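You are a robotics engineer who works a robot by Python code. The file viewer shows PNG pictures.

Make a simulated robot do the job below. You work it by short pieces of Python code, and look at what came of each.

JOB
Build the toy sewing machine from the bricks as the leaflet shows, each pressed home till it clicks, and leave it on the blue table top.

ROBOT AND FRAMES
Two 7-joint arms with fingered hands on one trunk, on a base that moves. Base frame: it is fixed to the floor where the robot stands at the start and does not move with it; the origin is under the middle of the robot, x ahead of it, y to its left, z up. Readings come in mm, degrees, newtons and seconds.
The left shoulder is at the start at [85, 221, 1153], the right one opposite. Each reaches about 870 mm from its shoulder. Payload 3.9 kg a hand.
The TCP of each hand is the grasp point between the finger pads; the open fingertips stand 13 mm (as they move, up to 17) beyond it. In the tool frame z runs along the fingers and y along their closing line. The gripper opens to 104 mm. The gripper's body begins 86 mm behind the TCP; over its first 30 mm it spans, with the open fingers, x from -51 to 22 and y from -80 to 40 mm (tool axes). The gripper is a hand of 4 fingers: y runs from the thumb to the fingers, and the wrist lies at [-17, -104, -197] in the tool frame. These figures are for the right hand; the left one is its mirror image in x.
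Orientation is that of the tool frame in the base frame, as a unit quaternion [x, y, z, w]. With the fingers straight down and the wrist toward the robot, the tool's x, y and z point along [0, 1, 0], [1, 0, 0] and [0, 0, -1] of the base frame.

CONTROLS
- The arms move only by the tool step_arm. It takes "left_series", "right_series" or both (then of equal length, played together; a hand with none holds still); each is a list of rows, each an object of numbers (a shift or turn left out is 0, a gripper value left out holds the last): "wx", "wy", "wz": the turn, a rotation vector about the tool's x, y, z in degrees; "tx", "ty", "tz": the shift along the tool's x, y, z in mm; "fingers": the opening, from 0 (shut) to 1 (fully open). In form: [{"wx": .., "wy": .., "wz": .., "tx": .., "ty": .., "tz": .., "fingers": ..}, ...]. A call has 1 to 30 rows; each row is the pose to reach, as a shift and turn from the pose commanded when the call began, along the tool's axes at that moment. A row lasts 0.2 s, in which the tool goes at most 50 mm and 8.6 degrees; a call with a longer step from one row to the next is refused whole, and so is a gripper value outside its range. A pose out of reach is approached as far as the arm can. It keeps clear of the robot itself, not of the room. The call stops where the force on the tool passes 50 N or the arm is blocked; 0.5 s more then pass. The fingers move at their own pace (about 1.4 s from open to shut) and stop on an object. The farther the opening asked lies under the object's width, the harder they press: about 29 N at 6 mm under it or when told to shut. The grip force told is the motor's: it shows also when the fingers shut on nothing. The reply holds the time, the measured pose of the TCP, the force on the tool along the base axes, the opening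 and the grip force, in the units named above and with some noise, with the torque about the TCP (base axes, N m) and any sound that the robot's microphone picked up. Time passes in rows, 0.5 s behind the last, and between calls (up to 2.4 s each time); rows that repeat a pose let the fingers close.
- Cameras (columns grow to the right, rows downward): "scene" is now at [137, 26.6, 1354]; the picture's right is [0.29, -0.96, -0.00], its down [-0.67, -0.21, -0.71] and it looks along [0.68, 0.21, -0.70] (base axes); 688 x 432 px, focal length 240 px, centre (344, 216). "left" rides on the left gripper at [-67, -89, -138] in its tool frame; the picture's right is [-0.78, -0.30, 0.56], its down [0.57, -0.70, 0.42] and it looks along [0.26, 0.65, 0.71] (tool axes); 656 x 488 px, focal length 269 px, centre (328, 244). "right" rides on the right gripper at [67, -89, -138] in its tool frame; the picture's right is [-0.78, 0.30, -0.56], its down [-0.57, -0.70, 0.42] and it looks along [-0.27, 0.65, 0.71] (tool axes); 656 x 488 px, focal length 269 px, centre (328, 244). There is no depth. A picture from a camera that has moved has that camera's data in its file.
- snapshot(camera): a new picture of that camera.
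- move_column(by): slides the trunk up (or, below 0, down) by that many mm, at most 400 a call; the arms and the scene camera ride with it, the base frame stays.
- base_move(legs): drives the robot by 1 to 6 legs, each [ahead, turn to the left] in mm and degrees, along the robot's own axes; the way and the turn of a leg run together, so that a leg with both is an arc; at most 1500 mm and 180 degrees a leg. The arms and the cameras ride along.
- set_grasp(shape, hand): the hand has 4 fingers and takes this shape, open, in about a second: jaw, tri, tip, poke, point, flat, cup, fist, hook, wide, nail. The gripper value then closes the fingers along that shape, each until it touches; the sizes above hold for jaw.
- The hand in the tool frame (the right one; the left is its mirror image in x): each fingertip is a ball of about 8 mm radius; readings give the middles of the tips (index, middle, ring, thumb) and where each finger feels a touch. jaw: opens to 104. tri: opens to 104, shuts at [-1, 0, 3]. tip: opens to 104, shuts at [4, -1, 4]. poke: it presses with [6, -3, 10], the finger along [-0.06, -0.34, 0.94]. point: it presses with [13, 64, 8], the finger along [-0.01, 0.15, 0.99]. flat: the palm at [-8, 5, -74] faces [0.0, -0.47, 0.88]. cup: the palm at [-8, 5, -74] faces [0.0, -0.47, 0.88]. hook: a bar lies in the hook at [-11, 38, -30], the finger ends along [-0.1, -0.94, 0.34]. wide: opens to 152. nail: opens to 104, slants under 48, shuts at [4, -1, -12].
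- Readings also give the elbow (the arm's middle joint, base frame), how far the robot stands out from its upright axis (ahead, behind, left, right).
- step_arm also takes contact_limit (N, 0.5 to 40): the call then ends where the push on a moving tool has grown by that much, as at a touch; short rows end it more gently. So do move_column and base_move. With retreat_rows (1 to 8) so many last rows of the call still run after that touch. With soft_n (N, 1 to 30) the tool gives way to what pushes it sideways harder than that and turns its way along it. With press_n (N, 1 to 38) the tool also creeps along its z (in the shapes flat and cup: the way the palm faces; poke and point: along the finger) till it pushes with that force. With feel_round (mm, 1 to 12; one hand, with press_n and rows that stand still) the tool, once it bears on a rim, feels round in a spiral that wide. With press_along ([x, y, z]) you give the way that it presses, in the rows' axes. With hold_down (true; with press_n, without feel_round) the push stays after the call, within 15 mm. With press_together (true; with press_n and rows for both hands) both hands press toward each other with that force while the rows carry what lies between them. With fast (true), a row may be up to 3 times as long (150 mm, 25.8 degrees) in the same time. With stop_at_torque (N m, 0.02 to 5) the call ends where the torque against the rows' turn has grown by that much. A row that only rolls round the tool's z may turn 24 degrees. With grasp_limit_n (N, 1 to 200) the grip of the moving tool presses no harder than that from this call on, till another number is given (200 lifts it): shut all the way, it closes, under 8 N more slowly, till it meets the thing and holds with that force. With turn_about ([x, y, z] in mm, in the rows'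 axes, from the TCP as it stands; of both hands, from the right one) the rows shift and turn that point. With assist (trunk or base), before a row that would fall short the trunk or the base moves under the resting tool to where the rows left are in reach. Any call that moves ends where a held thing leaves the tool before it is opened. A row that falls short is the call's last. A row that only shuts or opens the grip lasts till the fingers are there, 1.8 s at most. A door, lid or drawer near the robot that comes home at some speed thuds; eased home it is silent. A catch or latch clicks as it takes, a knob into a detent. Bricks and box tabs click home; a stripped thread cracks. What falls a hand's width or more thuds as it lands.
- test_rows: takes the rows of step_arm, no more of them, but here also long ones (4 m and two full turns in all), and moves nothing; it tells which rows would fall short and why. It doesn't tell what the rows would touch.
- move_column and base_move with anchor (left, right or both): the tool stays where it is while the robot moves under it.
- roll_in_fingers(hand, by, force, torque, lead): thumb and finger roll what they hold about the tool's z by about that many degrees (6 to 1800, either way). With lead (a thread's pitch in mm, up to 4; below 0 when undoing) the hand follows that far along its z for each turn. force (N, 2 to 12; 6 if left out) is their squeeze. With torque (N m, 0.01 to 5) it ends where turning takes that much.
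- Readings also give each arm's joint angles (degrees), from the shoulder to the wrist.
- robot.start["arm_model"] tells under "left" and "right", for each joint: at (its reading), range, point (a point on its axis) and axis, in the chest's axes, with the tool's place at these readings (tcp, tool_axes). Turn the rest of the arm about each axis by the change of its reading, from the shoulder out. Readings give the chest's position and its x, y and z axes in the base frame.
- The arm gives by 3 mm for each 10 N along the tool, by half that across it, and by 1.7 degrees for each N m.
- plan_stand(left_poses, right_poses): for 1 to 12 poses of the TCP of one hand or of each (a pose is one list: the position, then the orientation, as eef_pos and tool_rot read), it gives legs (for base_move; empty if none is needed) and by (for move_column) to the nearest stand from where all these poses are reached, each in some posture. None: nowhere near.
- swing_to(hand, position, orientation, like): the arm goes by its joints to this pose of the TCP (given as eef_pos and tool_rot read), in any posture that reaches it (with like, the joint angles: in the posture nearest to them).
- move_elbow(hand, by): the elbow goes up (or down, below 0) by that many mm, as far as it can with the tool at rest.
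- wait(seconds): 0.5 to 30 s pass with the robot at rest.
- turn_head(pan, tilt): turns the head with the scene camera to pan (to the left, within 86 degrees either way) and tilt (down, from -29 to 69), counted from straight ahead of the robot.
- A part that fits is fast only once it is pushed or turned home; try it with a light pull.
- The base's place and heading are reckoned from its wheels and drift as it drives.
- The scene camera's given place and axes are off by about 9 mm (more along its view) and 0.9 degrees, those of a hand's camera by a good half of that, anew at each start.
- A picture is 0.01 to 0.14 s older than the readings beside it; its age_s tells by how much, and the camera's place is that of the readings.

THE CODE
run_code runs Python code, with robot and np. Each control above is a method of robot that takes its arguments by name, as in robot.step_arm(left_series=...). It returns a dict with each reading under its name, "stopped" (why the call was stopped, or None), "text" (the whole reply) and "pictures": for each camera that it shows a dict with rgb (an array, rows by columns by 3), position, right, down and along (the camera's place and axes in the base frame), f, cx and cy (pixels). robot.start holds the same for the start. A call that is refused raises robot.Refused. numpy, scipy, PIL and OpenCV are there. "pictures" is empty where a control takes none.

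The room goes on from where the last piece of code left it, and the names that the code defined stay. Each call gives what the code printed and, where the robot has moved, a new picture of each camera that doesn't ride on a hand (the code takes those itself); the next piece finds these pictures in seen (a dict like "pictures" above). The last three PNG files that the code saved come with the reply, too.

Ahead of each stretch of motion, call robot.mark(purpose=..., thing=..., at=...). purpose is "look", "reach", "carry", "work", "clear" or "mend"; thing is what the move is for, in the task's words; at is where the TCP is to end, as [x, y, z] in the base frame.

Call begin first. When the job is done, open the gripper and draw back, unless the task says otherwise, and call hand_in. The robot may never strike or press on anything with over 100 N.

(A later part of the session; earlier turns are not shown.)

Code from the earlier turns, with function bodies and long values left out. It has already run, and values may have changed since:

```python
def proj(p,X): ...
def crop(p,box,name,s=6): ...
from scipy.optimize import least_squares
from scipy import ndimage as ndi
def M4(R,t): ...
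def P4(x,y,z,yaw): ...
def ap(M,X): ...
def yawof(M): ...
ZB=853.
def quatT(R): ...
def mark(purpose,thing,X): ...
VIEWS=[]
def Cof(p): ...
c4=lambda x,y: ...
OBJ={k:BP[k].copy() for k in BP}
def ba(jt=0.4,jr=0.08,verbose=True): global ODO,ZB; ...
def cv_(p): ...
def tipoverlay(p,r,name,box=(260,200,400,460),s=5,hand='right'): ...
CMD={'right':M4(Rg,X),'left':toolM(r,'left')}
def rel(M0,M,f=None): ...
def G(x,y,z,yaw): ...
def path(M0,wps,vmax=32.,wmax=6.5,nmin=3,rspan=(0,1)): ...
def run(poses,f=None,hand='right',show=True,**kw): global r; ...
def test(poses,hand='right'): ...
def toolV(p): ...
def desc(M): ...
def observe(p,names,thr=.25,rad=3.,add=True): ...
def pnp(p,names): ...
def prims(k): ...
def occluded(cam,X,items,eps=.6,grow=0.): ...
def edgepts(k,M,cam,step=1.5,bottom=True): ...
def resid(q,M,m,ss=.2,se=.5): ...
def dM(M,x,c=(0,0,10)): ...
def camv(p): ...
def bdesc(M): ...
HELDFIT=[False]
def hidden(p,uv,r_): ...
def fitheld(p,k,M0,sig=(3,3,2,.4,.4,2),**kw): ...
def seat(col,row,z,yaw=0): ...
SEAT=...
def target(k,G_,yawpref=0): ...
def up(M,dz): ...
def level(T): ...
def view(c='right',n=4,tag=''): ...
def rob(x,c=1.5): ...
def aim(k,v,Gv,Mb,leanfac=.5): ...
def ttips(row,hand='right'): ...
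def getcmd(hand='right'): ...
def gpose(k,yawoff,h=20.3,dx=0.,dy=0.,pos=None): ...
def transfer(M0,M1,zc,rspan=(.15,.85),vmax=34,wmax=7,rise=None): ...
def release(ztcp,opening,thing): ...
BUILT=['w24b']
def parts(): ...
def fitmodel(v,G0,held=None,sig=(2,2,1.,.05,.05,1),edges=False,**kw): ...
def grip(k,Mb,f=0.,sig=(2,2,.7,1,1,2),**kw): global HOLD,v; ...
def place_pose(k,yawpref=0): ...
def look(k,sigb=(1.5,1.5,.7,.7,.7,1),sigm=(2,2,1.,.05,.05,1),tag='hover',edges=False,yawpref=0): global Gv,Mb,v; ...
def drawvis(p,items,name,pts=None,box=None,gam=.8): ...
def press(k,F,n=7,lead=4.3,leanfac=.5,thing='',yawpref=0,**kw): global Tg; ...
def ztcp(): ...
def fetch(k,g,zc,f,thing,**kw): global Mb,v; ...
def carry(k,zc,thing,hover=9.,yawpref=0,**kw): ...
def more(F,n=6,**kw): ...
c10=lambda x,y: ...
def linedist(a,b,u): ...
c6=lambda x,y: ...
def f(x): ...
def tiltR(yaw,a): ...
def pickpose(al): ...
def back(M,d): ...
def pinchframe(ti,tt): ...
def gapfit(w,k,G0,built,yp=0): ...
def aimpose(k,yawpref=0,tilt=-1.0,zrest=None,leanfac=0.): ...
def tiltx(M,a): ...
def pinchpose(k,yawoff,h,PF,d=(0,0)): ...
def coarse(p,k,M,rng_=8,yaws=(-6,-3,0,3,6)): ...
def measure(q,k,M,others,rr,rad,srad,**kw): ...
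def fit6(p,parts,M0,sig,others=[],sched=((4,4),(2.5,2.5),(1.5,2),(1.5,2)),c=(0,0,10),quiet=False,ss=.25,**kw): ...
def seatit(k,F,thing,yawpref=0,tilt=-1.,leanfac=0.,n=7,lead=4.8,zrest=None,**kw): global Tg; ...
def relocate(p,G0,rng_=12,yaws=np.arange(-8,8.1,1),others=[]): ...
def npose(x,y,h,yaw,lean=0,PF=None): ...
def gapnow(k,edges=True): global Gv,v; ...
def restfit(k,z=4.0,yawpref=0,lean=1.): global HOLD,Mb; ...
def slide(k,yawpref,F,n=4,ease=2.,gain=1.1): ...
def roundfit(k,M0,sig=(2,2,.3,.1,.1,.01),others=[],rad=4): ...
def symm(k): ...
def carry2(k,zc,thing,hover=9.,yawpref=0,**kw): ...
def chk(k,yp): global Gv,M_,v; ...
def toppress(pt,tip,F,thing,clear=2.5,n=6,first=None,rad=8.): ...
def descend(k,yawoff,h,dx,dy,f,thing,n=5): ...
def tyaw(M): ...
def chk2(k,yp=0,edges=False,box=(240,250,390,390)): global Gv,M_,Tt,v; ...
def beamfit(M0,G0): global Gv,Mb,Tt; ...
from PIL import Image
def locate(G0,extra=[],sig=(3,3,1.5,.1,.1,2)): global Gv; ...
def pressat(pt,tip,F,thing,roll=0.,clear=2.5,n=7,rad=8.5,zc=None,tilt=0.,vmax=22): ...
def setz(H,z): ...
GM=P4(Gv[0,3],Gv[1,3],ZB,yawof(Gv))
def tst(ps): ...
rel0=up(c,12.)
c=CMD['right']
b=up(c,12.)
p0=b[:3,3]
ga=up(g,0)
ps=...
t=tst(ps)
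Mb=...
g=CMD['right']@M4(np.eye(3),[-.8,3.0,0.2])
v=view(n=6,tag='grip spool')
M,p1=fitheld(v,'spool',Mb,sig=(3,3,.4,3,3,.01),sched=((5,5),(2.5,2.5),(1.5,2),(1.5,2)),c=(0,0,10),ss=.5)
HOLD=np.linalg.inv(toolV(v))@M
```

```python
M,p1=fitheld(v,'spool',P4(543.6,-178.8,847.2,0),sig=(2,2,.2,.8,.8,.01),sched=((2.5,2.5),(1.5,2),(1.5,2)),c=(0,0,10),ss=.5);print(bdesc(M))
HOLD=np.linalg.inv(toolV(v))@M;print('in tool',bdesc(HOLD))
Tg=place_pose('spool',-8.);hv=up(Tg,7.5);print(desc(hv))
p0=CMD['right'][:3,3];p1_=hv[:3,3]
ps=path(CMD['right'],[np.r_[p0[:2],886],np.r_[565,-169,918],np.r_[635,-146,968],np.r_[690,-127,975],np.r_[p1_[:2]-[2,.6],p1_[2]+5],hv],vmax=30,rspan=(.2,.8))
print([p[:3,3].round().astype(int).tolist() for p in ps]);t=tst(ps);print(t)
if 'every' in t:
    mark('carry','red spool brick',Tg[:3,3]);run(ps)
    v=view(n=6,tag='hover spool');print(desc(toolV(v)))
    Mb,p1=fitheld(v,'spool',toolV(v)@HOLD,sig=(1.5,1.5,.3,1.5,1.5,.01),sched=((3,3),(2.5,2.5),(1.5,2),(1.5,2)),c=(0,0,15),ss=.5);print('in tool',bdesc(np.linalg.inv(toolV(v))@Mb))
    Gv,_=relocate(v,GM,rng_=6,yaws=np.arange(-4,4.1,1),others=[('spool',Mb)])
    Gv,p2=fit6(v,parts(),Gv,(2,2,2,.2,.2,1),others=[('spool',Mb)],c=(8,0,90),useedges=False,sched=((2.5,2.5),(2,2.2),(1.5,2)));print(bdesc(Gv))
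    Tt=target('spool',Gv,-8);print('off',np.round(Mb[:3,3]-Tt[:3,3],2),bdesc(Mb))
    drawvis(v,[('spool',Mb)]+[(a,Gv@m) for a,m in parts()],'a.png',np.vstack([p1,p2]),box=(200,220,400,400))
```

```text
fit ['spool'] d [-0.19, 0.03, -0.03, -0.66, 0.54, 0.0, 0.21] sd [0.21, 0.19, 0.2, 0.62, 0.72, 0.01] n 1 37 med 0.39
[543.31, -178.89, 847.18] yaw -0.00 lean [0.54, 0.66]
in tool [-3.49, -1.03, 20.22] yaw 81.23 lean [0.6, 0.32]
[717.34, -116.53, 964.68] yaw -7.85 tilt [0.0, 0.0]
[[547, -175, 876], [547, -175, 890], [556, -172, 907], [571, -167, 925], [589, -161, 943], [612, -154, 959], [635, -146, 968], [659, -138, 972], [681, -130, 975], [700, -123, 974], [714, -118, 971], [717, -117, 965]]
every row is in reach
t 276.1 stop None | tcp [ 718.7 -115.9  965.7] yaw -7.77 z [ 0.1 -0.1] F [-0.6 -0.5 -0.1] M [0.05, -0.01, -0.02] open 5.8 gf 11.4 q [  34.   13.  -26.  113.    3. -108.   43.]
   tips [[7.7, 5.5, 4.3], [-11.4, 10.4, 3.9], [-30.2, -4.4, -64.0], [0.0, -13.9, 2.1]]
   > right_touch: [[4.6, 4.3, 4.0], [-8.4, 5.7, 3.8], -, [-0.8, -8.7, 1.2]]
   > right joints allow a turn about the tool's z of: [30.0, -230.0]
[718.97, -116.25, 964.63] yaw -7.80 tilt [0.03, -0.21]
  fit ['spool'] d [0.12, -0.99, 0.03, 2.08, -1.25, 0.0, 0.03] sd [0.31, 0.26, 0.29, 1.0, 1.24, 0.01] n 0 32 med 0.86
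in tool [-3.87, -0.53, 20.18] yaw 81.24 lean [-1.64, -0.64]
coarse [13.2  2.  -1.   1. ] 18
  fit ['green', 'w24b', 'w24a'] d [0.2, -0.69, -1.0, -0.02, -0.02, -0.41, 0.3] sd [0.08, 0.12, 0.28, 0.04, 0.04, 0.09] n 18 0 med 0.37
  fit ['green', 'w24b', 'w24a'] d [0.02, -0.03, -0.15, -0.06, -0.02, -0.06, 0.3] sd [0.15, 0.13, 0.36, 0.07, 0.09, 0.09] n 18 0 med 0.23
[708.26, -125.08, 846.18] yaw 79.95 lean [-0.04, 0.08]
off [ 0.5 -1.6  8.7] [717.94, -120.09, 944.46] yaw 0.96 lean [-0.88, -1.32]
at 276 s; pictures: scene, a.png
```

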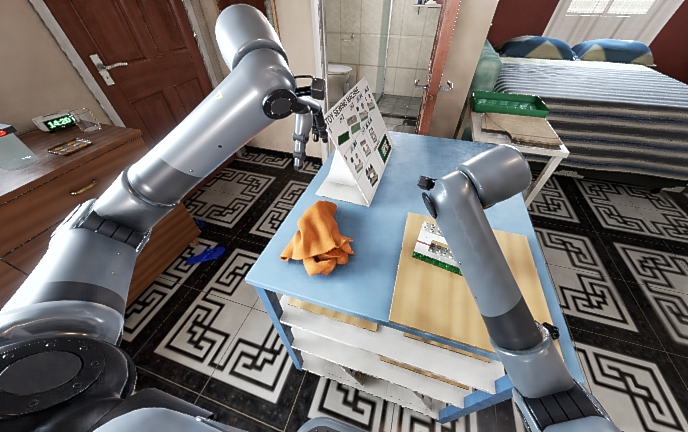

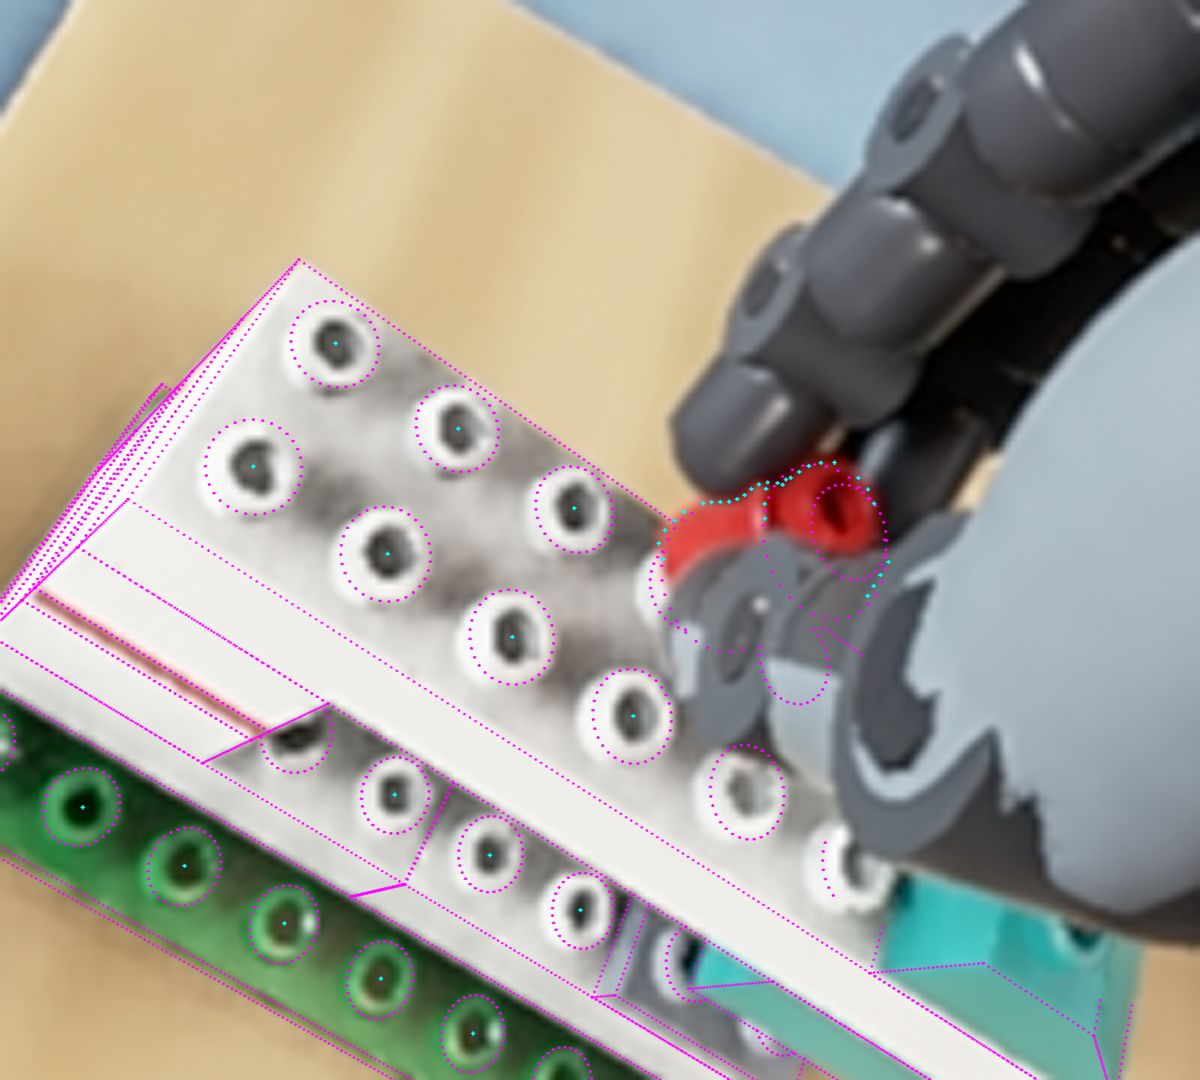

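```python
v=view(n=12,tag='hover spool')
crop(v,(300,285,360,335),'b.png',18)
def redfit(v,M0,sig=(2,2,.2,2,2)):
    q=cv_(v);M=M0;im=v['rgb'].astype(float);red=(im[...,0]-(im[...,1]+im[...,2])/2)/(im.sum(2)/3+25);x=np.zeros(5);sig=np.array(sig,float)
    for it in range(4):
        M=dM(M0,np.r_[x,0],(0,0,15));HELDFIT[0]=True
        try: m=measure(q,'spool',M,[],v['r'],2.5 if it<2 else 1.5,3.5,thr=.1)
        finally: HELDFIT[0]=False
        a=m['V']+2*m['N']-.5;b=m['V']-2*m['N']-.5;S=lambda A,p:ndi.map_coordinates(A,[p[:,1],p[:,0]],order=1)
        ra,rb=S(red,a),S(red,b);g_=im.mean(2);ok=np.maximum(ra,rb)>.5
        out=np.where(ra>rb,S(g_,b),S(g_,a));both=np.minimum(ra,rb)>.5
        ok&=both|(out>130)|(out<45)
        f=lambda y:np.r_[rob(np.r_[((proj(q,ap(dM(M0,np.r_[y,0],(0,0,15)),m['S']))-m['U'])/.4).ravel(),((proj(q,ap(dM(M0,np.r_[y,0],(0,0,15)),m['X'][ok]))-m['V'][ok])*m['N'][ok]).sum(1)/.8],2),y/sig]
        s=least_squares(f,x);x=s.x
    print('redfit',x.round(2),np.sqrt(np.diag(np.linalg.pinv(s.jac.T@s.jac))).round(2),len(m['S']),ok.sum())
    return dM(M0,np.r_[x,0],(0,0,15)),np.vstack([m['U'],m['V'][ok]])
Mb,p1=redfit(v,toolV(v)@HOLD);print('in tool',bdesc(np.linalg.inv(toolV(v))@Mb))
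Gv,p2=fit6(v,parts(),Gv,(2,2,2,.2,.2,1),others=[('spool',Mb)],c=(8,0,90),useedges=False,sched=((2.5,2.5),(2,2.2),(1.5,2)));print(bdesc(Gv))
Tt=target('spool',Gv,-8);print('off',np.round(Mb[:3,3]-Tt[:3,3],2),bdesc(Mb))
drawvis(v,[('spool',Mb)],'a.png',p1,box=(295,280,365,340))
print([x.get('right_touch') for x in v['rs']][:3])
```

```text
Traceback (most recent call last):
  File "code152", line 17, in <module>
    Mb,p1=redfit(v,toolV(v)@HOLD);print('in tool',bdesc(np.linalg.inv(toolV(v))@Mb))
          ~~~~~~^^^^^^^^^^^^^^^^^
  File "code152", line 7, in redfit
    try: m=measure(q,'spool',M,[],v['r'],2.5 if it<2 else 1.5,3.5,thr=.1)
           ~~~~~~~^^^^^^^^^^^^^^^^^^^^^^^^^^^^^^^^^^^^^^^^^^^^^^^^^^^^^^^
  File "code74", line 4, in measure
    m=_measure(q,k,M,others,rr,rad,srad,**kw)
  File "code28", line 42, in measure
    idx=[i for i in range(len(S_)) if not hs[i] and not hidden(q['raw'],proj(q,Sw[i]),rr)]
                                                               ~^^^^^^^
KeyError: 'raw'
at 276 s; pictures: b.png
```

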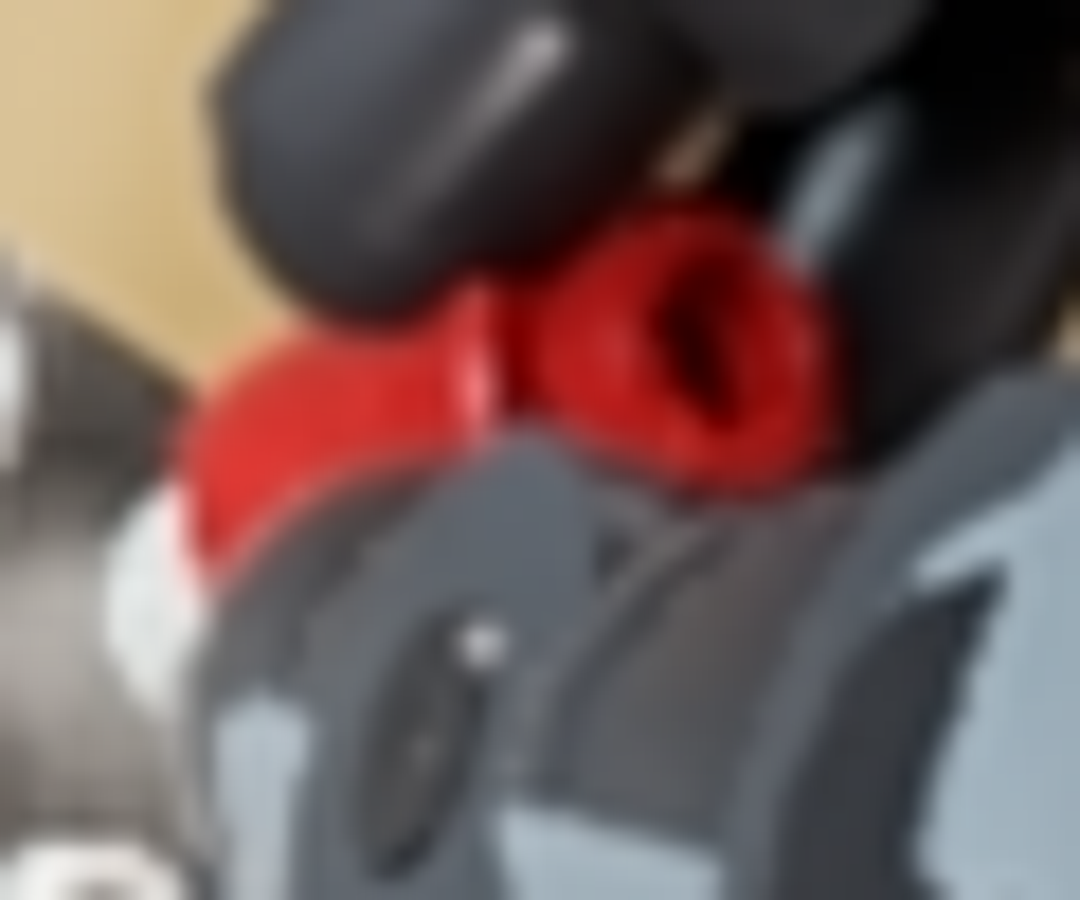

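```python
def ptfit(v,M0,org,zoom,hole,bot,top,stud,sig=(2,2,.2,2.5,2.5),R_=7.8):
    q=cv_(v);th=np.linspace(0,2*np.pi,361);ring=lambda r_,z:np.c_[r_*np.cos(th),r_*np.sin(th),z+0*th];P=lambda a:np.array(a,float).reshape(-1,2)/zoom+org
    def sd(M,r_,z,pts):
        c=proj(q,ap(M,ring(r_,z)));o=proj(q,ap(M,[0,0,z]));out=[]
        for p in P(pts):
            j=np.linalg.norm(c-p,axis=1).argmin();t=c[(j+1)%360]-c[(j-1)%360];n=np.array([t[1],-t[0]])/np.linalg.norm(t);n*=np.sign(n@(c[j]-o));out.append((p-c[j])@n)
        return np.array(out)
    def f(y):
        M=dM(M0,np.r_[y,0],(0,0,15));return np.r_[(proj(q,ap(M,[0,0,23.2]))-P(hole)[0])/.3,sd(M,R_,0,bot)/.5,sd(M,R_,19.2,top)/.5,sd(M,4.6,23,stud)/.6,y/np.array(sig)]
    s=least_squares(f,np.zeros(5));print(s.x.round(2),np.sqrt(np.diag(np.linalg.pinv(s.jac.T@s.jac))).round(2),s.fun.round(1));return dM(M0,np.r_[s.x,0],(0,0,15))
Mb=ptfit(v,toolV(v)@HOLD,(300,285),18,(718,337),[(300,322),(240,365),(200,410),(175,460),(180,510),(205,590)],[(620,225),(690,205),(750,228),(497,320),(500,400)],[(830,350),(835,420)])
print('in tool',bdesc(np.linalg.inv(toolV(v))@Mb))
Gv,p2=fit6(v,parts(),Gv,(2,2,2,.2,.2,1),others=[('spool',Mb)],c=(8,0,90),useedges=False,sched=((2.5,2.5),(2,2.2),(1.5,2)));print(bdesc(Gv))
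Tt=target('spool',Gv,-8);print('off',np.round(Mb[:3,3]-Tt[:3,3],2),bdesc(Mb),'top off',np.round(ap(Mb,[0,0,19.2])-Tt[:3,3],2))
drawvis(v,[('spool',Mb)],'a.png',box=(295,280,365,340))
```

```text
[ 1.9 -0.1 -0.1  0.8  2.3] [0.2 0.2 0.2 0.7 0.8] [ 2.6  2.9  1.6 -0.1  0.1  0.9 -0.3 -1.5 -6.2 -1.7  0.2 -2.3 -2.  -0.1  0.3  0.9 -0.  -0.4  0.3  0.9]
in tool [-3.21, 0.21, 20.29] yaw 81.20 lean [0.13, 2.69]
  fit ['green', 'w24b', 'w24a'] d [-0.01, 0.01, 0.01, -0.01, -0.01, -0.01, 0.3] sd [0.15, 0.13, 0.36, 0.07, 0.09, 0.09] n 18 0 med 0.22
[708.26, -125.08, 846.19] yaw 79.94 lean [-0.05, 0.09]
off [ 1.3 -1.1  8.6] [718.75, -119.53, 944.35] yaw 0.99 lean [2.65, -0.02] top off [ 2.2 -1.1 27.8]
at 276 s; pictures: a.png
```

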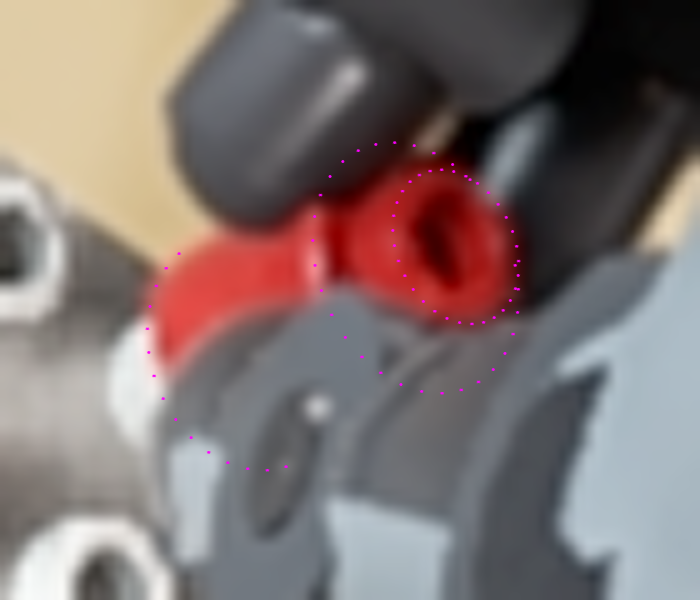

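```python
Mb=ptfit(v,toolV(v)@HOLD,(300,285),18,(718,337),[(300,322),(240,365),(200,410),(175,460),(180,510),(205,590)],[(700,200),(750,222),(497,320),(500,400)],[(830,350),(835,420)],sig=(2,2,.2,5,5))
print('in tool',bdesc(np.linalg.inv(toolV(v))@Mb))
print('off',np.round(Mb[:3,3]-Tt[:3,3],2),bdesc(Mb),'top off',np.round(ap(Mb,[0,0,19.2])-Tt[:3,3],2))
drawvis(v,[('spool',Mb)],'a.png',box=(300,285,360,335))
vg=[p for p in VIEWS if p['tag']=='grip spool'][-1];crop(vg,(300,285,360,335),'b.png',18)
```

```text
[ 2.2  0.  -0.1  0.6  2.6] [0.2 0.2 0.2 0.7 0.9] [ 2.5  0.4  0.9 -0.7 -0.2  0.8 -0.1 -1.  -1.7 -0.2 -2.4 -1.6 -0.3  0.6  1.1  0.  -0.2  0.1  0.5]
in tool [-3.12, 0.49, 20.25] yaw 81.20 lean [0.38, 3.01]
off [ 1.6 -1.   8.6] [719.04, -119.48, 944.4] yaw 0.99 lean [3.01, 0.18] top off [ 2.6 -1.  27.8]
at 276 s; pictures: a.png, b.png
```

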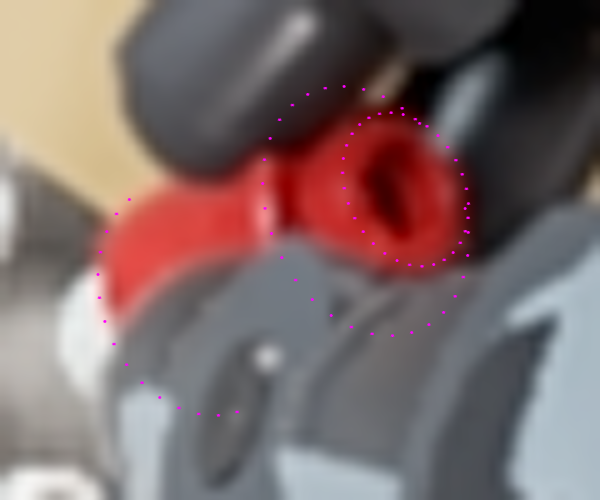

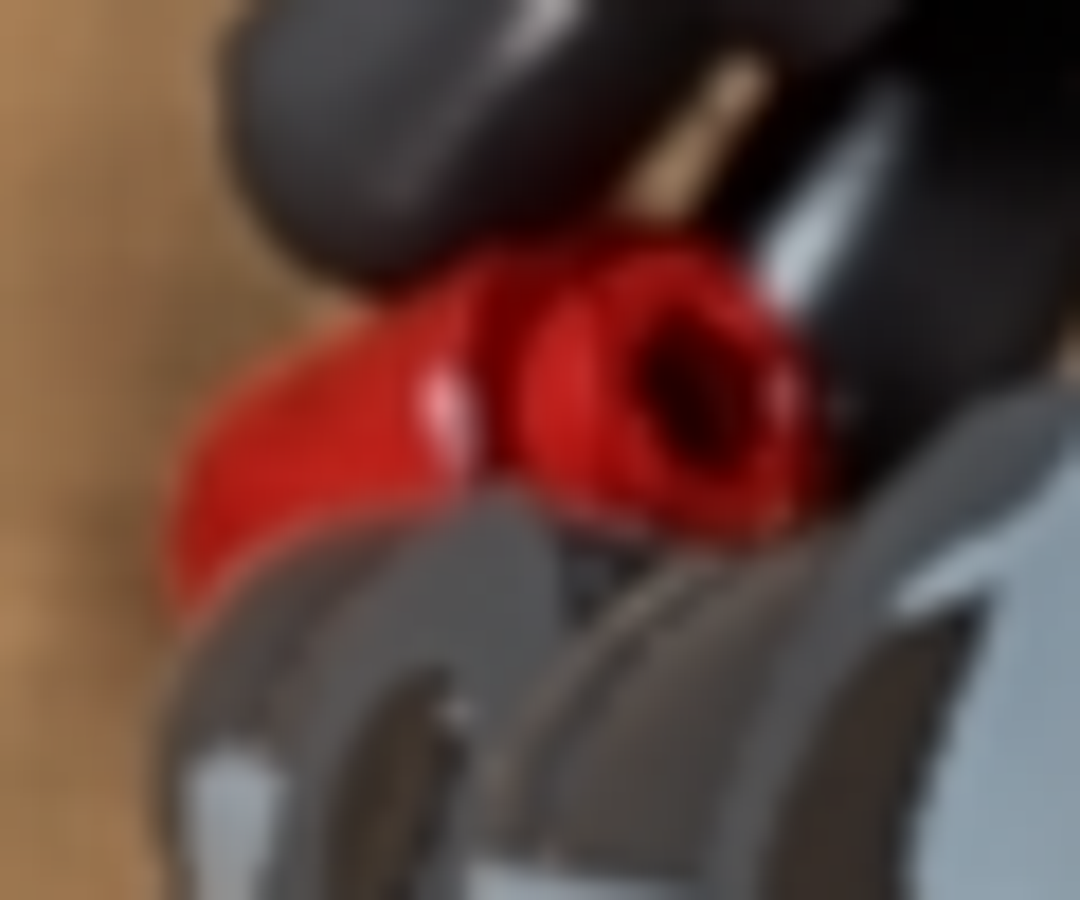

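```python
Mb[0,3]+=.15;HOLD=np.linalg.inv(toolV(v))@Mb;GM=P4(Gv[0,3],Gv[1,3],ZB,yawof(Gv))
d=Tt[:3,3]-Mb[:3,3];pc=HOLD[:3,3].copy()
g=dM(CMD['right'],np.r_[d[0],d[1],d[2]+5.2,0,-1.0,0],pc);print(desc(g));mark('work','red spool brick',g[:3,3]-[0,0,5.2])
run([g,g][:1]);v=view(n=12,tag='low spool')
Gv,p2=fit6(v,parts(),Gv,(2,2,2,.2,.2,1),others=[('spool',toolV(v)@HOLD)],c=(8,0,90),useedges=False,sched=((3,3),(2,2.2),(1.5,2)));print(bdesc(Gv))
Tt=target('spool',Gv,-8);Mb=toolV(v)@HOLD;print('off if unmoved in hand',np.round(Mb[:3,3]-Tt[:3,3],2),bdesc(Mb))
vh=[p for p in VIEWS if p['tag']=='hover spool'][-1]
def shift(a,b,box):
    A=a['rgb'][box[1]:box[3],box[0]:box[2]].astype(np.float32);B=b['rgb'].astype(np.float32);f=lambda X:X[...,0]-(X[...,1]+X[...,2])/2
    A=f(A);B=f(B);yy,xx=np.mgrid[box[1]:box[3],box[0]:box[2]]
    s=least_squares(lambda y:(ndi.map_coordinates(B,[yy+y[1],xx+y[0]],order=3)*y[2]-A).ravel(),[0,0,1.],diff_step=None,x_scale=[1,1,.1]);return s.x.round(2)
print('shift px top',shift(vh,v,(331,294,349,309)),'bottom',shift(vh,v,(306,303,316,314)))
crop(v,(300,285,360,335),'b.png',18)
```

```text
[715.25, -115.51, 961.26] yaw -7.85 tilt [1.0, -0.0]
t 276.6 stop None | tcp [ 715.3 -115.5  963. ] yaw -7.86 z [1.  0.2] F [-0.2 -0.3  0.2] M [0.05, -0.01, 0.0] open 6.0 gf 11.0 q [  33.   13.  -26.  114.    2. -107.   44.]
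   tips [[7.7, 5.5, 4.3], [-11.4, 10.4, 3.9], [-30.2, -4.4, -64.0], [-0.4, -12.5, 1.8]]
   > right_touch: [[4.1, 3.9, 3.8], [-8.5, 6.6, 3.7], -, [-0.9, -7.0, 1.9]]
   > right joints allow a turn about the tool's z of: [20.0, -240.0]
  fit ['green', 'w24b', 'w24a'] d [-1.18, -0.39, -0.11, 0.03, -0.07, -0.17, 0.3] sd [0.17, 0.13, 0.38, 0.07, 0.1, 0.1] n 18 0 med 0.35
[707.17, -125.43, 846.07] yaw 79.77 lean [-0.12, 0.06]
off if unmoved in hand [-0.5  0.3  5.3] [715.76, -118.52, 941.01] yaw 0.95 lean [1.9, -0.2]
shift px top [ 0.1 -0.1  1. ] bottom [0. 0. 1.]
at 277 s; pictures: scene, b.png
```

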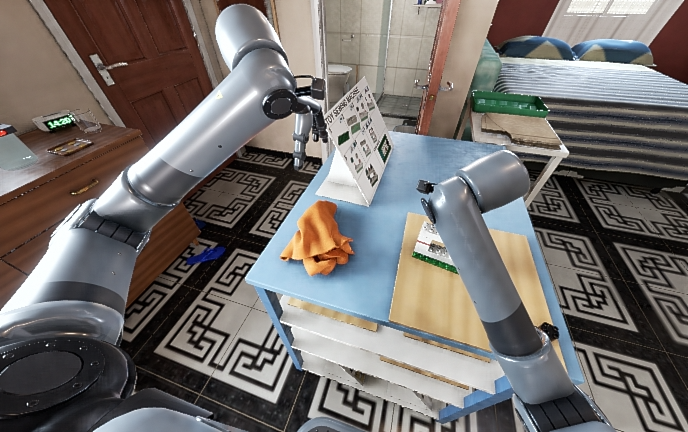

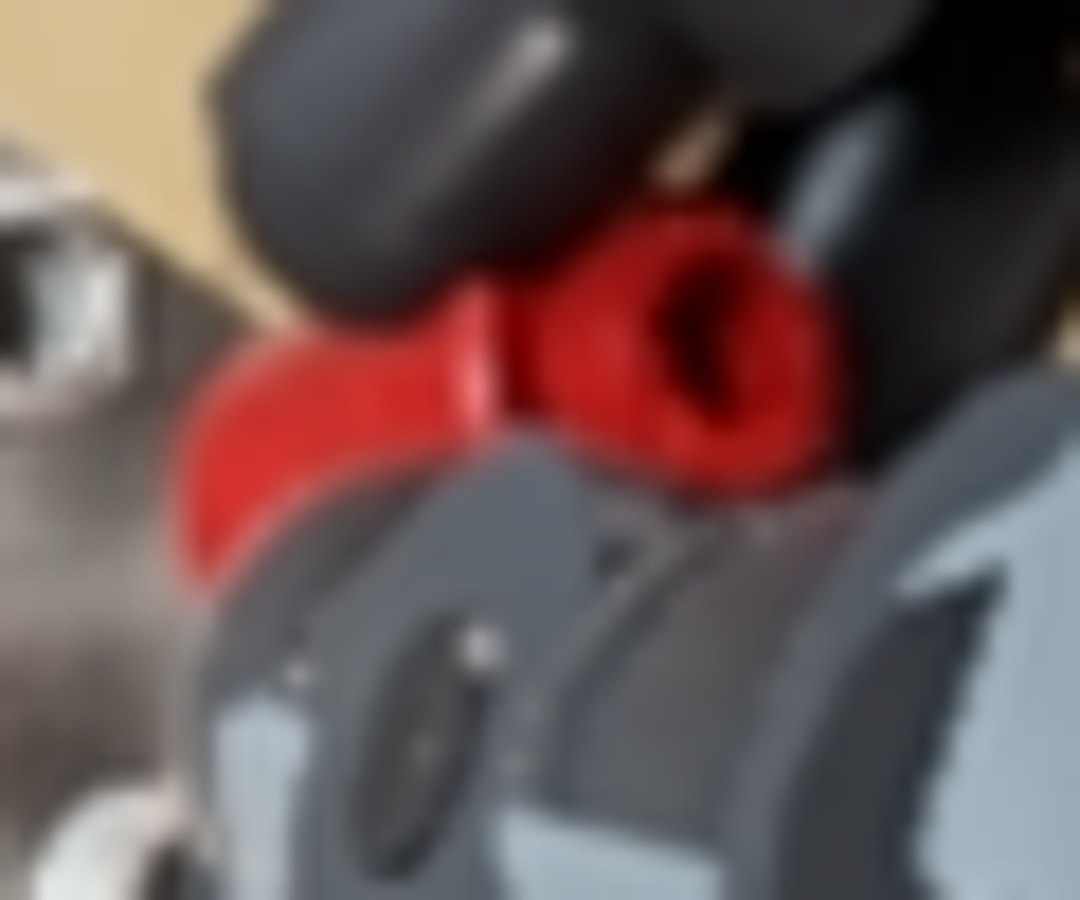

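```python
g=dM(CMD['right'],np.r_[.45,-.3,-.6,0,0,0],pc);run([g],show=False)
ok=more(11,6,press_along=(g[:3,:3].T@[0,0,-1.]).round(4).tolist());print(ok)
def spoolchk():
    global v,Gv,Tt
    v=view(n=10,tag='spool pressed')
    Gv,p2=fit6(v,parts(),Gv,(2,2,2,.2,.2,1),others=[('spool',Gv@SEAT['spool'])],c=(8,0,90),useedges=False,sched=((3,3),(2,2.2),(1.5,2)));print(bdesc(Gv))
    Tt=target('spool',Gv,-8);M=toolV(v)@HOLD;print('off if unmoved in hand',np.round(M[:3,3]-Tt[:3,3],2),bdesc(M))
    print('shift px top',shift(vh,v,(331,294,349,309)),'bottom',shift(vh,v,(306,303,316,314)))
    drawvis(v,[('spool',Tt)]+[(a,Gv@m) for a,m in parts()],'a.png',box=(270,265,370,355))
spoolchk()
```

```text
t 278.5 stop None | tcp [ 716.3 -115.1  955.2] yaw -7.77 z [1.6 0.2] F [-0.1 -0.6  9.9] M [-0.01, -0.02, -0.02] open 5.8 gf 16.3 q [  32.   13.  -27.  114.    2. -106.   44.]
   tips [[7.9, 4.6, 4.8], [-11.4, 10.4, 3.9], [-30.2, -4.4, -64.0], [-0.4, -12.5, 1.8]]
   > right_touch: [[4.5, 3.9, 4.3], [-7.8, 6.1, 4.5], -, [-1.2, -7.4, 2.5]]
   > right joints allow a turn about the tool's z of: [40.0, -240.0]
   > heard: click
cmd [716.37, -116.12, 949.76] yaw -7.89 tilt [1.0, -0.03]
True
  fit ['green', 'w24b', 'w24a'] d [0.06, 0.21, 1.44, -0.04, 0.19, 0.33, 0.3] sd [0.17, 0.13, 0.35, 0.07, 0.1, 0.09] n 17 0 med 0.27
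[706.98, -125.28, 847.52] yaw 80.10 lean [0.07, 0.1]
off if unmoved in hand [ 0.5 -0.8 -1.9] [716.85, -119.45, 935.16] yaw 0.92 lean [1.53, -0.12]
shift px top [ 1.4 -0.2  1. ] bottom [0.  0.  1.3]
at 279 s; pictures: scene, a.png
```

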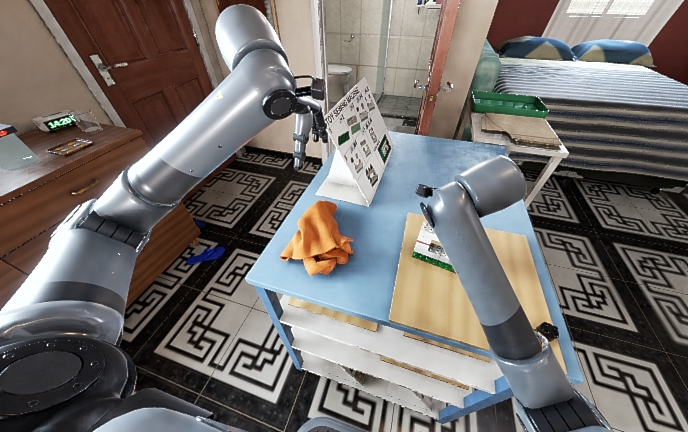

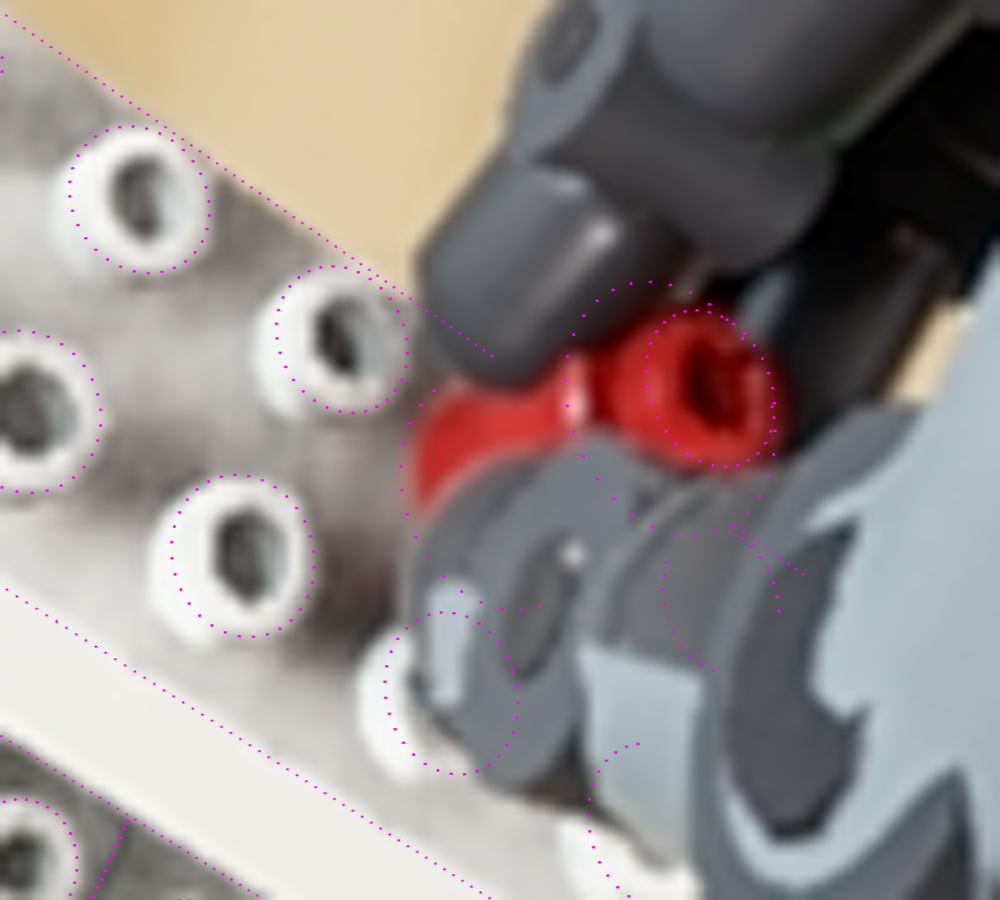

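```python
BUILT.append('spool');GM=P4(Gv[0,3],Gv[1,3],ZB,yawof(Gv))
c=CMD['right'];b=up(c,6.5);mark('clear','red spool brick',b[:3,3]);run([b,b],[0,.27],show=False,grasp_limit_n=200)
g=G(571.6+1.5,-334.7+.8,ZB+19.5,-6);p0=b[:3,3];pg=g[:3,3]
ps=path(b,[np.r_[p0[:2],977],np.r_[p0[:2]+[-20,-12],985],np.r_[640,-200,978],np.r_[585,-310,925],np.r_[pg[:2],892],g],vmax=34,rspan=(.2,.8))
print([p[:3,3].round().astype(int).tolist() for p in ps]);t=tst(ps);print(t)
if 'every' in t:
    mark('reach','black round brick',pg);run(ps,[.27]*3+[.46]*(len(ps)-3))
    v=view(n=8,tag='at black');print(desc(toolV(v)))
    Mb,p1=fitheld(v,'black',P4(*OBJ['black']),sig=(3,3,.7,.1,.1,3),sched=((5,5),(2.5,2.5),(1.5,2),(1.5,2)));print(bdesc(Mb),'in tool',bdesc(np.linalg.inv(toolV(v))@Mb))
    drawvis(v,[('black',Mb)],'a.png',p1,box=(270,235,390,375))
    im=(255*(v['rgb'][235:375,270:390]/255.)**.5).astype(np.uint8);Image.fromarray(im).resize((840,980),Image.BICUBIC).save('b.png')
```

```text
[[716, -116, 967], [716, -116, 978], [698, -127, 985], [681, -142, 984], [664, -164, 983], [647, -189, 980], [632, -214, 975], [618, -241, 966], [605, -267, 954], [594, -291, 939], [585, -310, 925], [576, -327, 908], [573, -334, 891], [573, -334, 876], [573, -334, 867]]
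every row is in reach
t 283.5 stop None | tcp [ 572.8 -334.6  866.4] yaw -6.14 z [0.1 0.1] F [ 0.1 -0.1  0.8] M [0.01, 0.02, 0.0] open 46.8 gf 0.0 q [-13.  19.   2. 141.  12. -91.  16.]
   tips [[9.3, 31.3, 3.2], [-10.6, 31.0, 3.8], [-29.7, -7.3, -54.3], [-0.4, -32.3, 2.3]]
   > right joints allow a turn about the tool's z of: [80.0, -240.0]
[571.79, -332.99, 866.48] yaw -6.13 tilt [0.07, -0.07]
  fit ['black'] d [-0.56, 1.19, -0.14, -0.01, -0.0, -0.35, 0.55] sd [0.31, 0.32, 0.55, 0.1, 0.1, 0.72] n 4 40 med 0.34
[571.06, -333.61, 847.18] yaw -12.88 lean [-0.0, 0.01] in tool [-0.67, -0.69, 19.31] yaw 96.75 lean [-0.04, 0.07]
at 284 s; pictures: scene, a.png, b.png
```

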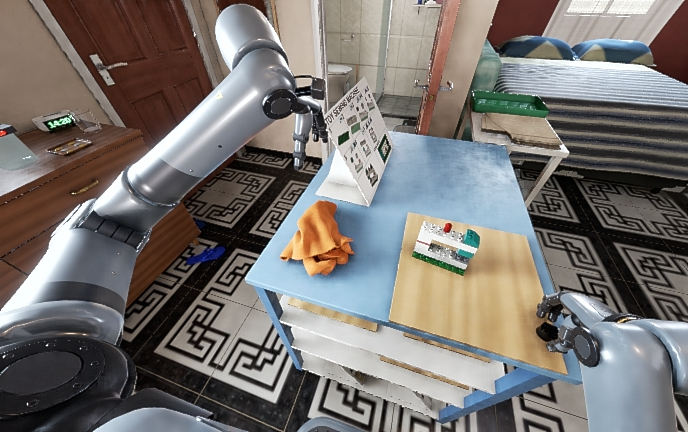

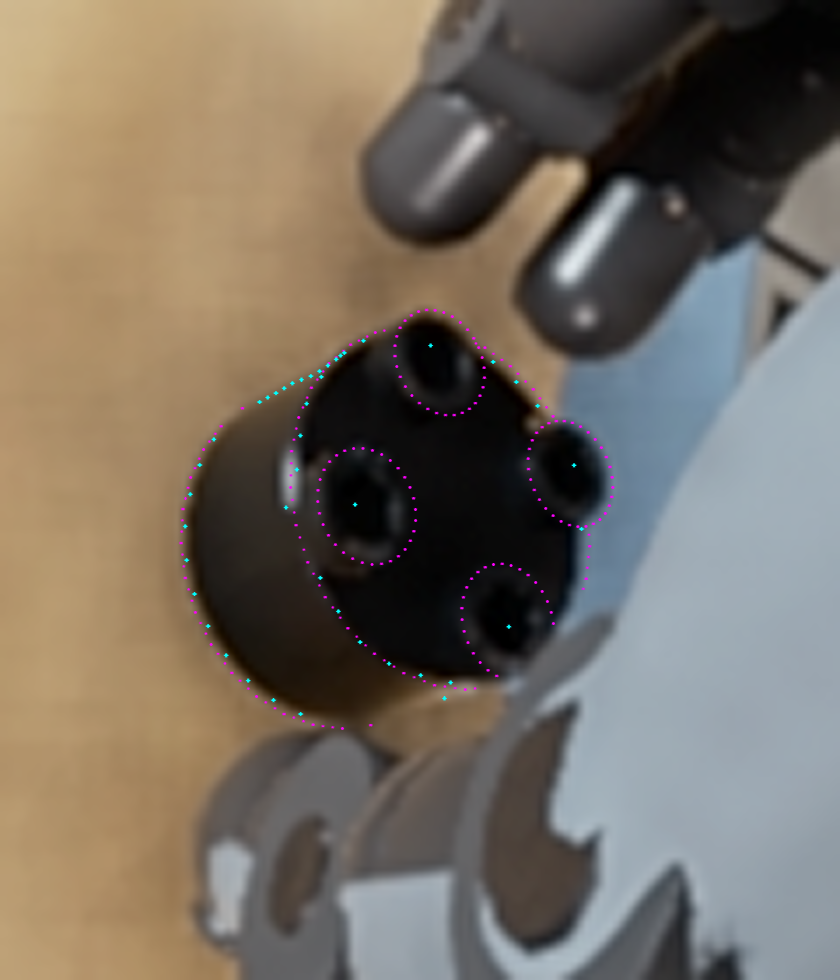

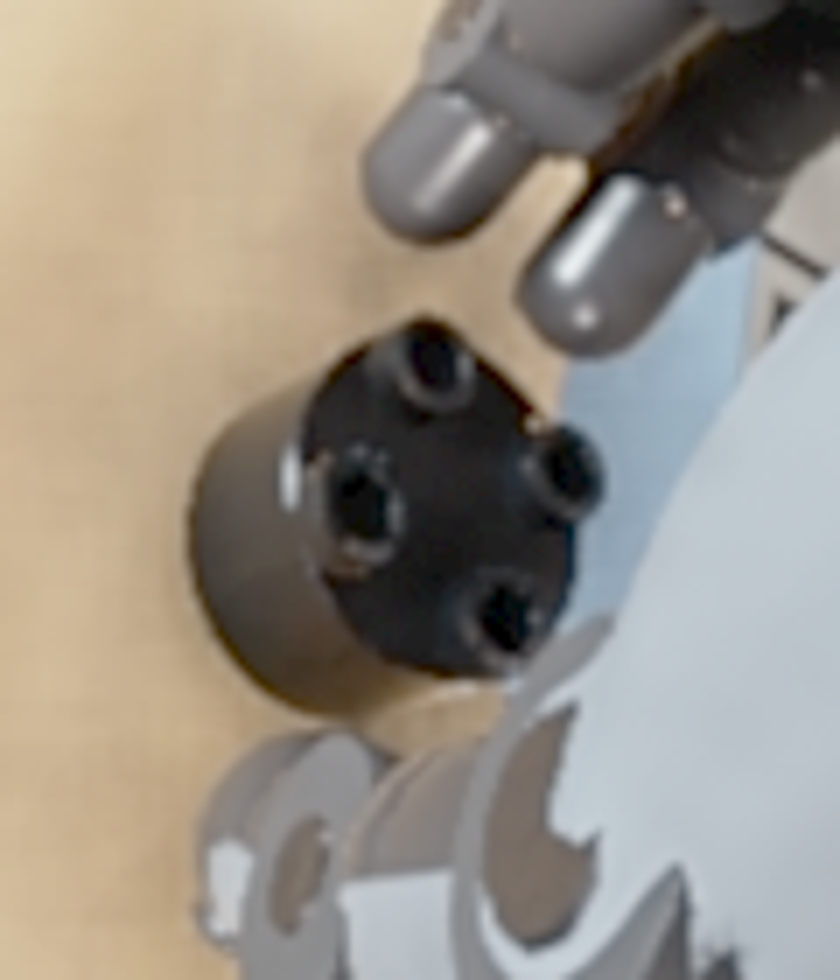

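```python
run([CMD['right']],0.)
v=view(n=16,tag='grip black')
def gam(v,box,name,z=12,g=.45):
    im=(255*(v['rgb'][box[1]:box[3],box[0]:box[2]]/255.)**g).astype(np.uint8);Image.fromarray(im).resize(((box[2]-box[0])*z,(box[3]-box[1])*z),Image.BICUBIC).save(name)
gam(v,(285,270,370,350),'b.png')
M,p1=fitheld(v,'black',Mb,sig=(2,2,.5,.5,.5,3));HOLD=np.linalg.inv(toolV(v))@M;print('in tool',bdesc(HOLD))
drawvis(v,[('black',M)],'a.png',p1,box=(285,270,370,350))
```

```text
t 285.0 stop None | tcp [ 573.1 -334.5  866.3] yaw -6.14 z [0.2 0.1] F [ 0.3 -0.7  0.3] M [-0.02, 0.01, 0.01] open 24.5 gf 19.8 q [-13.  19.   2. 141.  12. -91.  16.]
   tips [[7.7, 18.1, 4.0], [-11.4, 18.1, 4.0], [-29.7, -6.8, -55.5], [-0.3, -21.3, 3.6]]
   > right_touch: [[5.5, 13.8, 3.7], [-9.1, 12.5, 3.9], -, [-0.3, -15.8, 3.0]]
   > right joints allow a turn about the tool's z of: [80.0, -240.0]
  fit ['black'] d [0.44, -0.16, -0.17, -0.32, -0.04, -5.11, 0.47] sd [0.31, 0.28, 0.45, 0.43, 0.43, 0.89] n 3 29 med 0.37
in tool [-1.02, -0.4, 19.3] yaw 101.85 lean [0.28, 0.04]
at 285 s; pictures: scene, b.png, a.png
```

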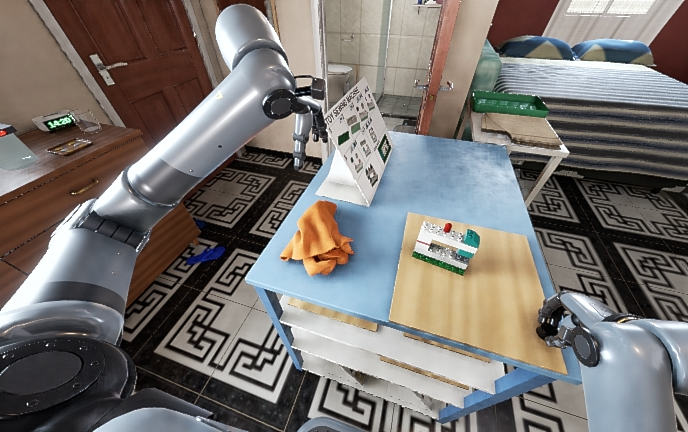

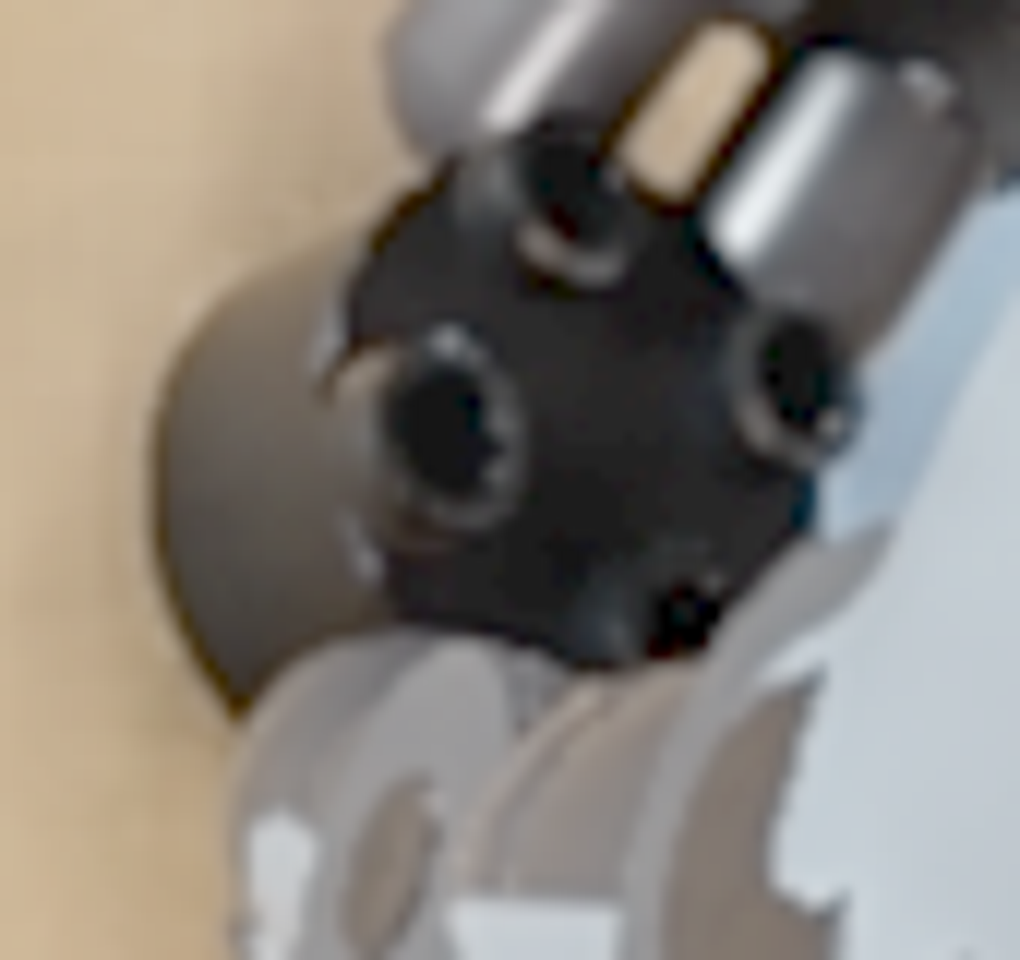

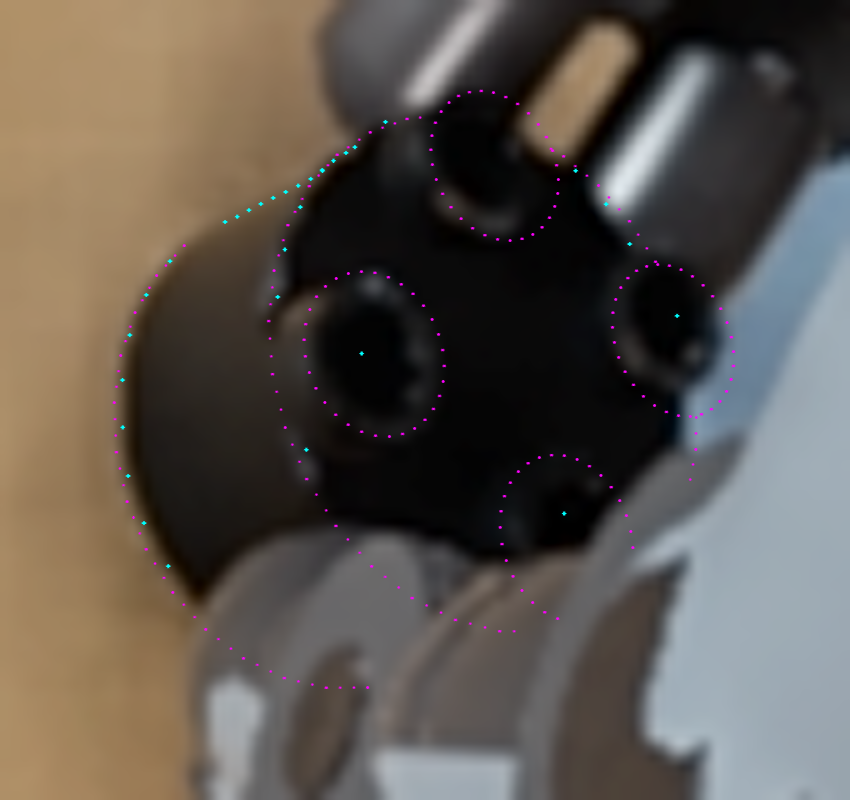

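```python
HOLD=setz(HOLD,19.2)
Tg=place_pose('black',0.);hv=up(Tg,7.5);print(desc(hv))
p0=CMD['right'][:3,3];p1_=hv[:3,3]
ps=path(CMD['right'],[np.r_[p0[:2],890],np.r_[585,-310,925],np.r_[635,-215,980],np.r_[690,-115,986],np.r_[p1_[:2]-[2,2],p1_[2]+10],hv],vmax=34,rspan=(.2,.8))
print([p[:3,3].round().astype(int).tolist() for p in ps]);t=tst(ps);print(t)
if 'every' in t:
    mark('carry','black round brick',Tg[:3,3]);run(ps)
    v=view(n=16,tag='hover black');print(desc(toolV(v)))
    Mb,p1=fitheld(v,'black',toolV(v)@HOLD,sig=(1.5,1.5,.3,.7,.7,3));print('in tool',bdesc(np.linalg.inv(toolV(v))@Mb))
    Gv,_=relocate(v,GM,rng_=5,yaws=np.arange(-3,3.1,1),others=[('black',Mb)])
    Tt=target('black',Gv,0);print(bdesc(Gv),'off',np.round(Mb[:3,3]-Tt[:3,3],2),yawof(Mb)-yawof(Tt))
    drawvis(v,[('black',Mb)]+[(a,Gv@m) for a,m in parts()],'a.png',p1,box=(230,255,430,455));gam(v,(285,270,370,350),'b.png')
```

```text
[715.65, -77.11, 963.62] yaw 1.94 tilt [0.0, 0.0]
[[573, -334, 877], [573, -334, 892], [577, -325, 910], [586, -308, 927], [596, -288, 944], [609, -264, 961], [623, -236, 975], [638, -209, 981], [653, -181, 983], [668, -153, 985], [682, -128, 986], [695, -106, 985], [708, -87, 980], [714, -79, 973], [716, -77, 964]]
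every row is in reach
t 288.5 stop None | tcp [715.4 -76.7 964.7] yaw 2.18 z [-0.3 -0.2] F [ 0.5 -0.5  0.3] M [-0.01, 0.0, 0.02] open 20.2 gf 29.3 q [  36.   12.  -28.  112.    8. -105.   39.]
   tips [[7.7, 18.1, 4.0], [-10.9, 17.8, 4.3], [-30.0, -4.5, -64.9], [-1.6, -20.6, 3.2]]
   > right_touch: [[6.6, 14.4, 4.2], [-8.8, 13.9, 4.1], -, [-2.0, -16.5, 2.6]]
   > right joints allow a turn about the tool's z of: [40.0, -230.0]
[714.7, -76.46, 964.26] yaw 2.13 tilt [-0.11, -0.22]
  fit ['black'] d [0.72, 0.21, -0.07, -0.61, 0.33, 4.47, 0.57] sd [0.23, 0.18, 0.28, 0.5, 0.51, 0.51] n 4 30 med 0.41
in tool [-0.89, 0.22, 19.27] yaw 97.38 lean [0.9, 0.33]
coarse [10.1  0.5 -0.5  0. ] 14
  fit ['green', 'w24b', 'w24a'] d [-0.14, 0.5, 0.73, 0.0, -0.02, 0.2, 0.3] sd [0.08, 0.15, 0.23, 0.05, 0.04, 0.1] n 14 0 med 0.26
[707.41, -124.38, 848.05] yaw 80.29 lean [-0.02, -0.0] off [-0.6 -0.4  7.3] 4.452474019833756
at 289 s; pictures: scene, a.png, b.png
```

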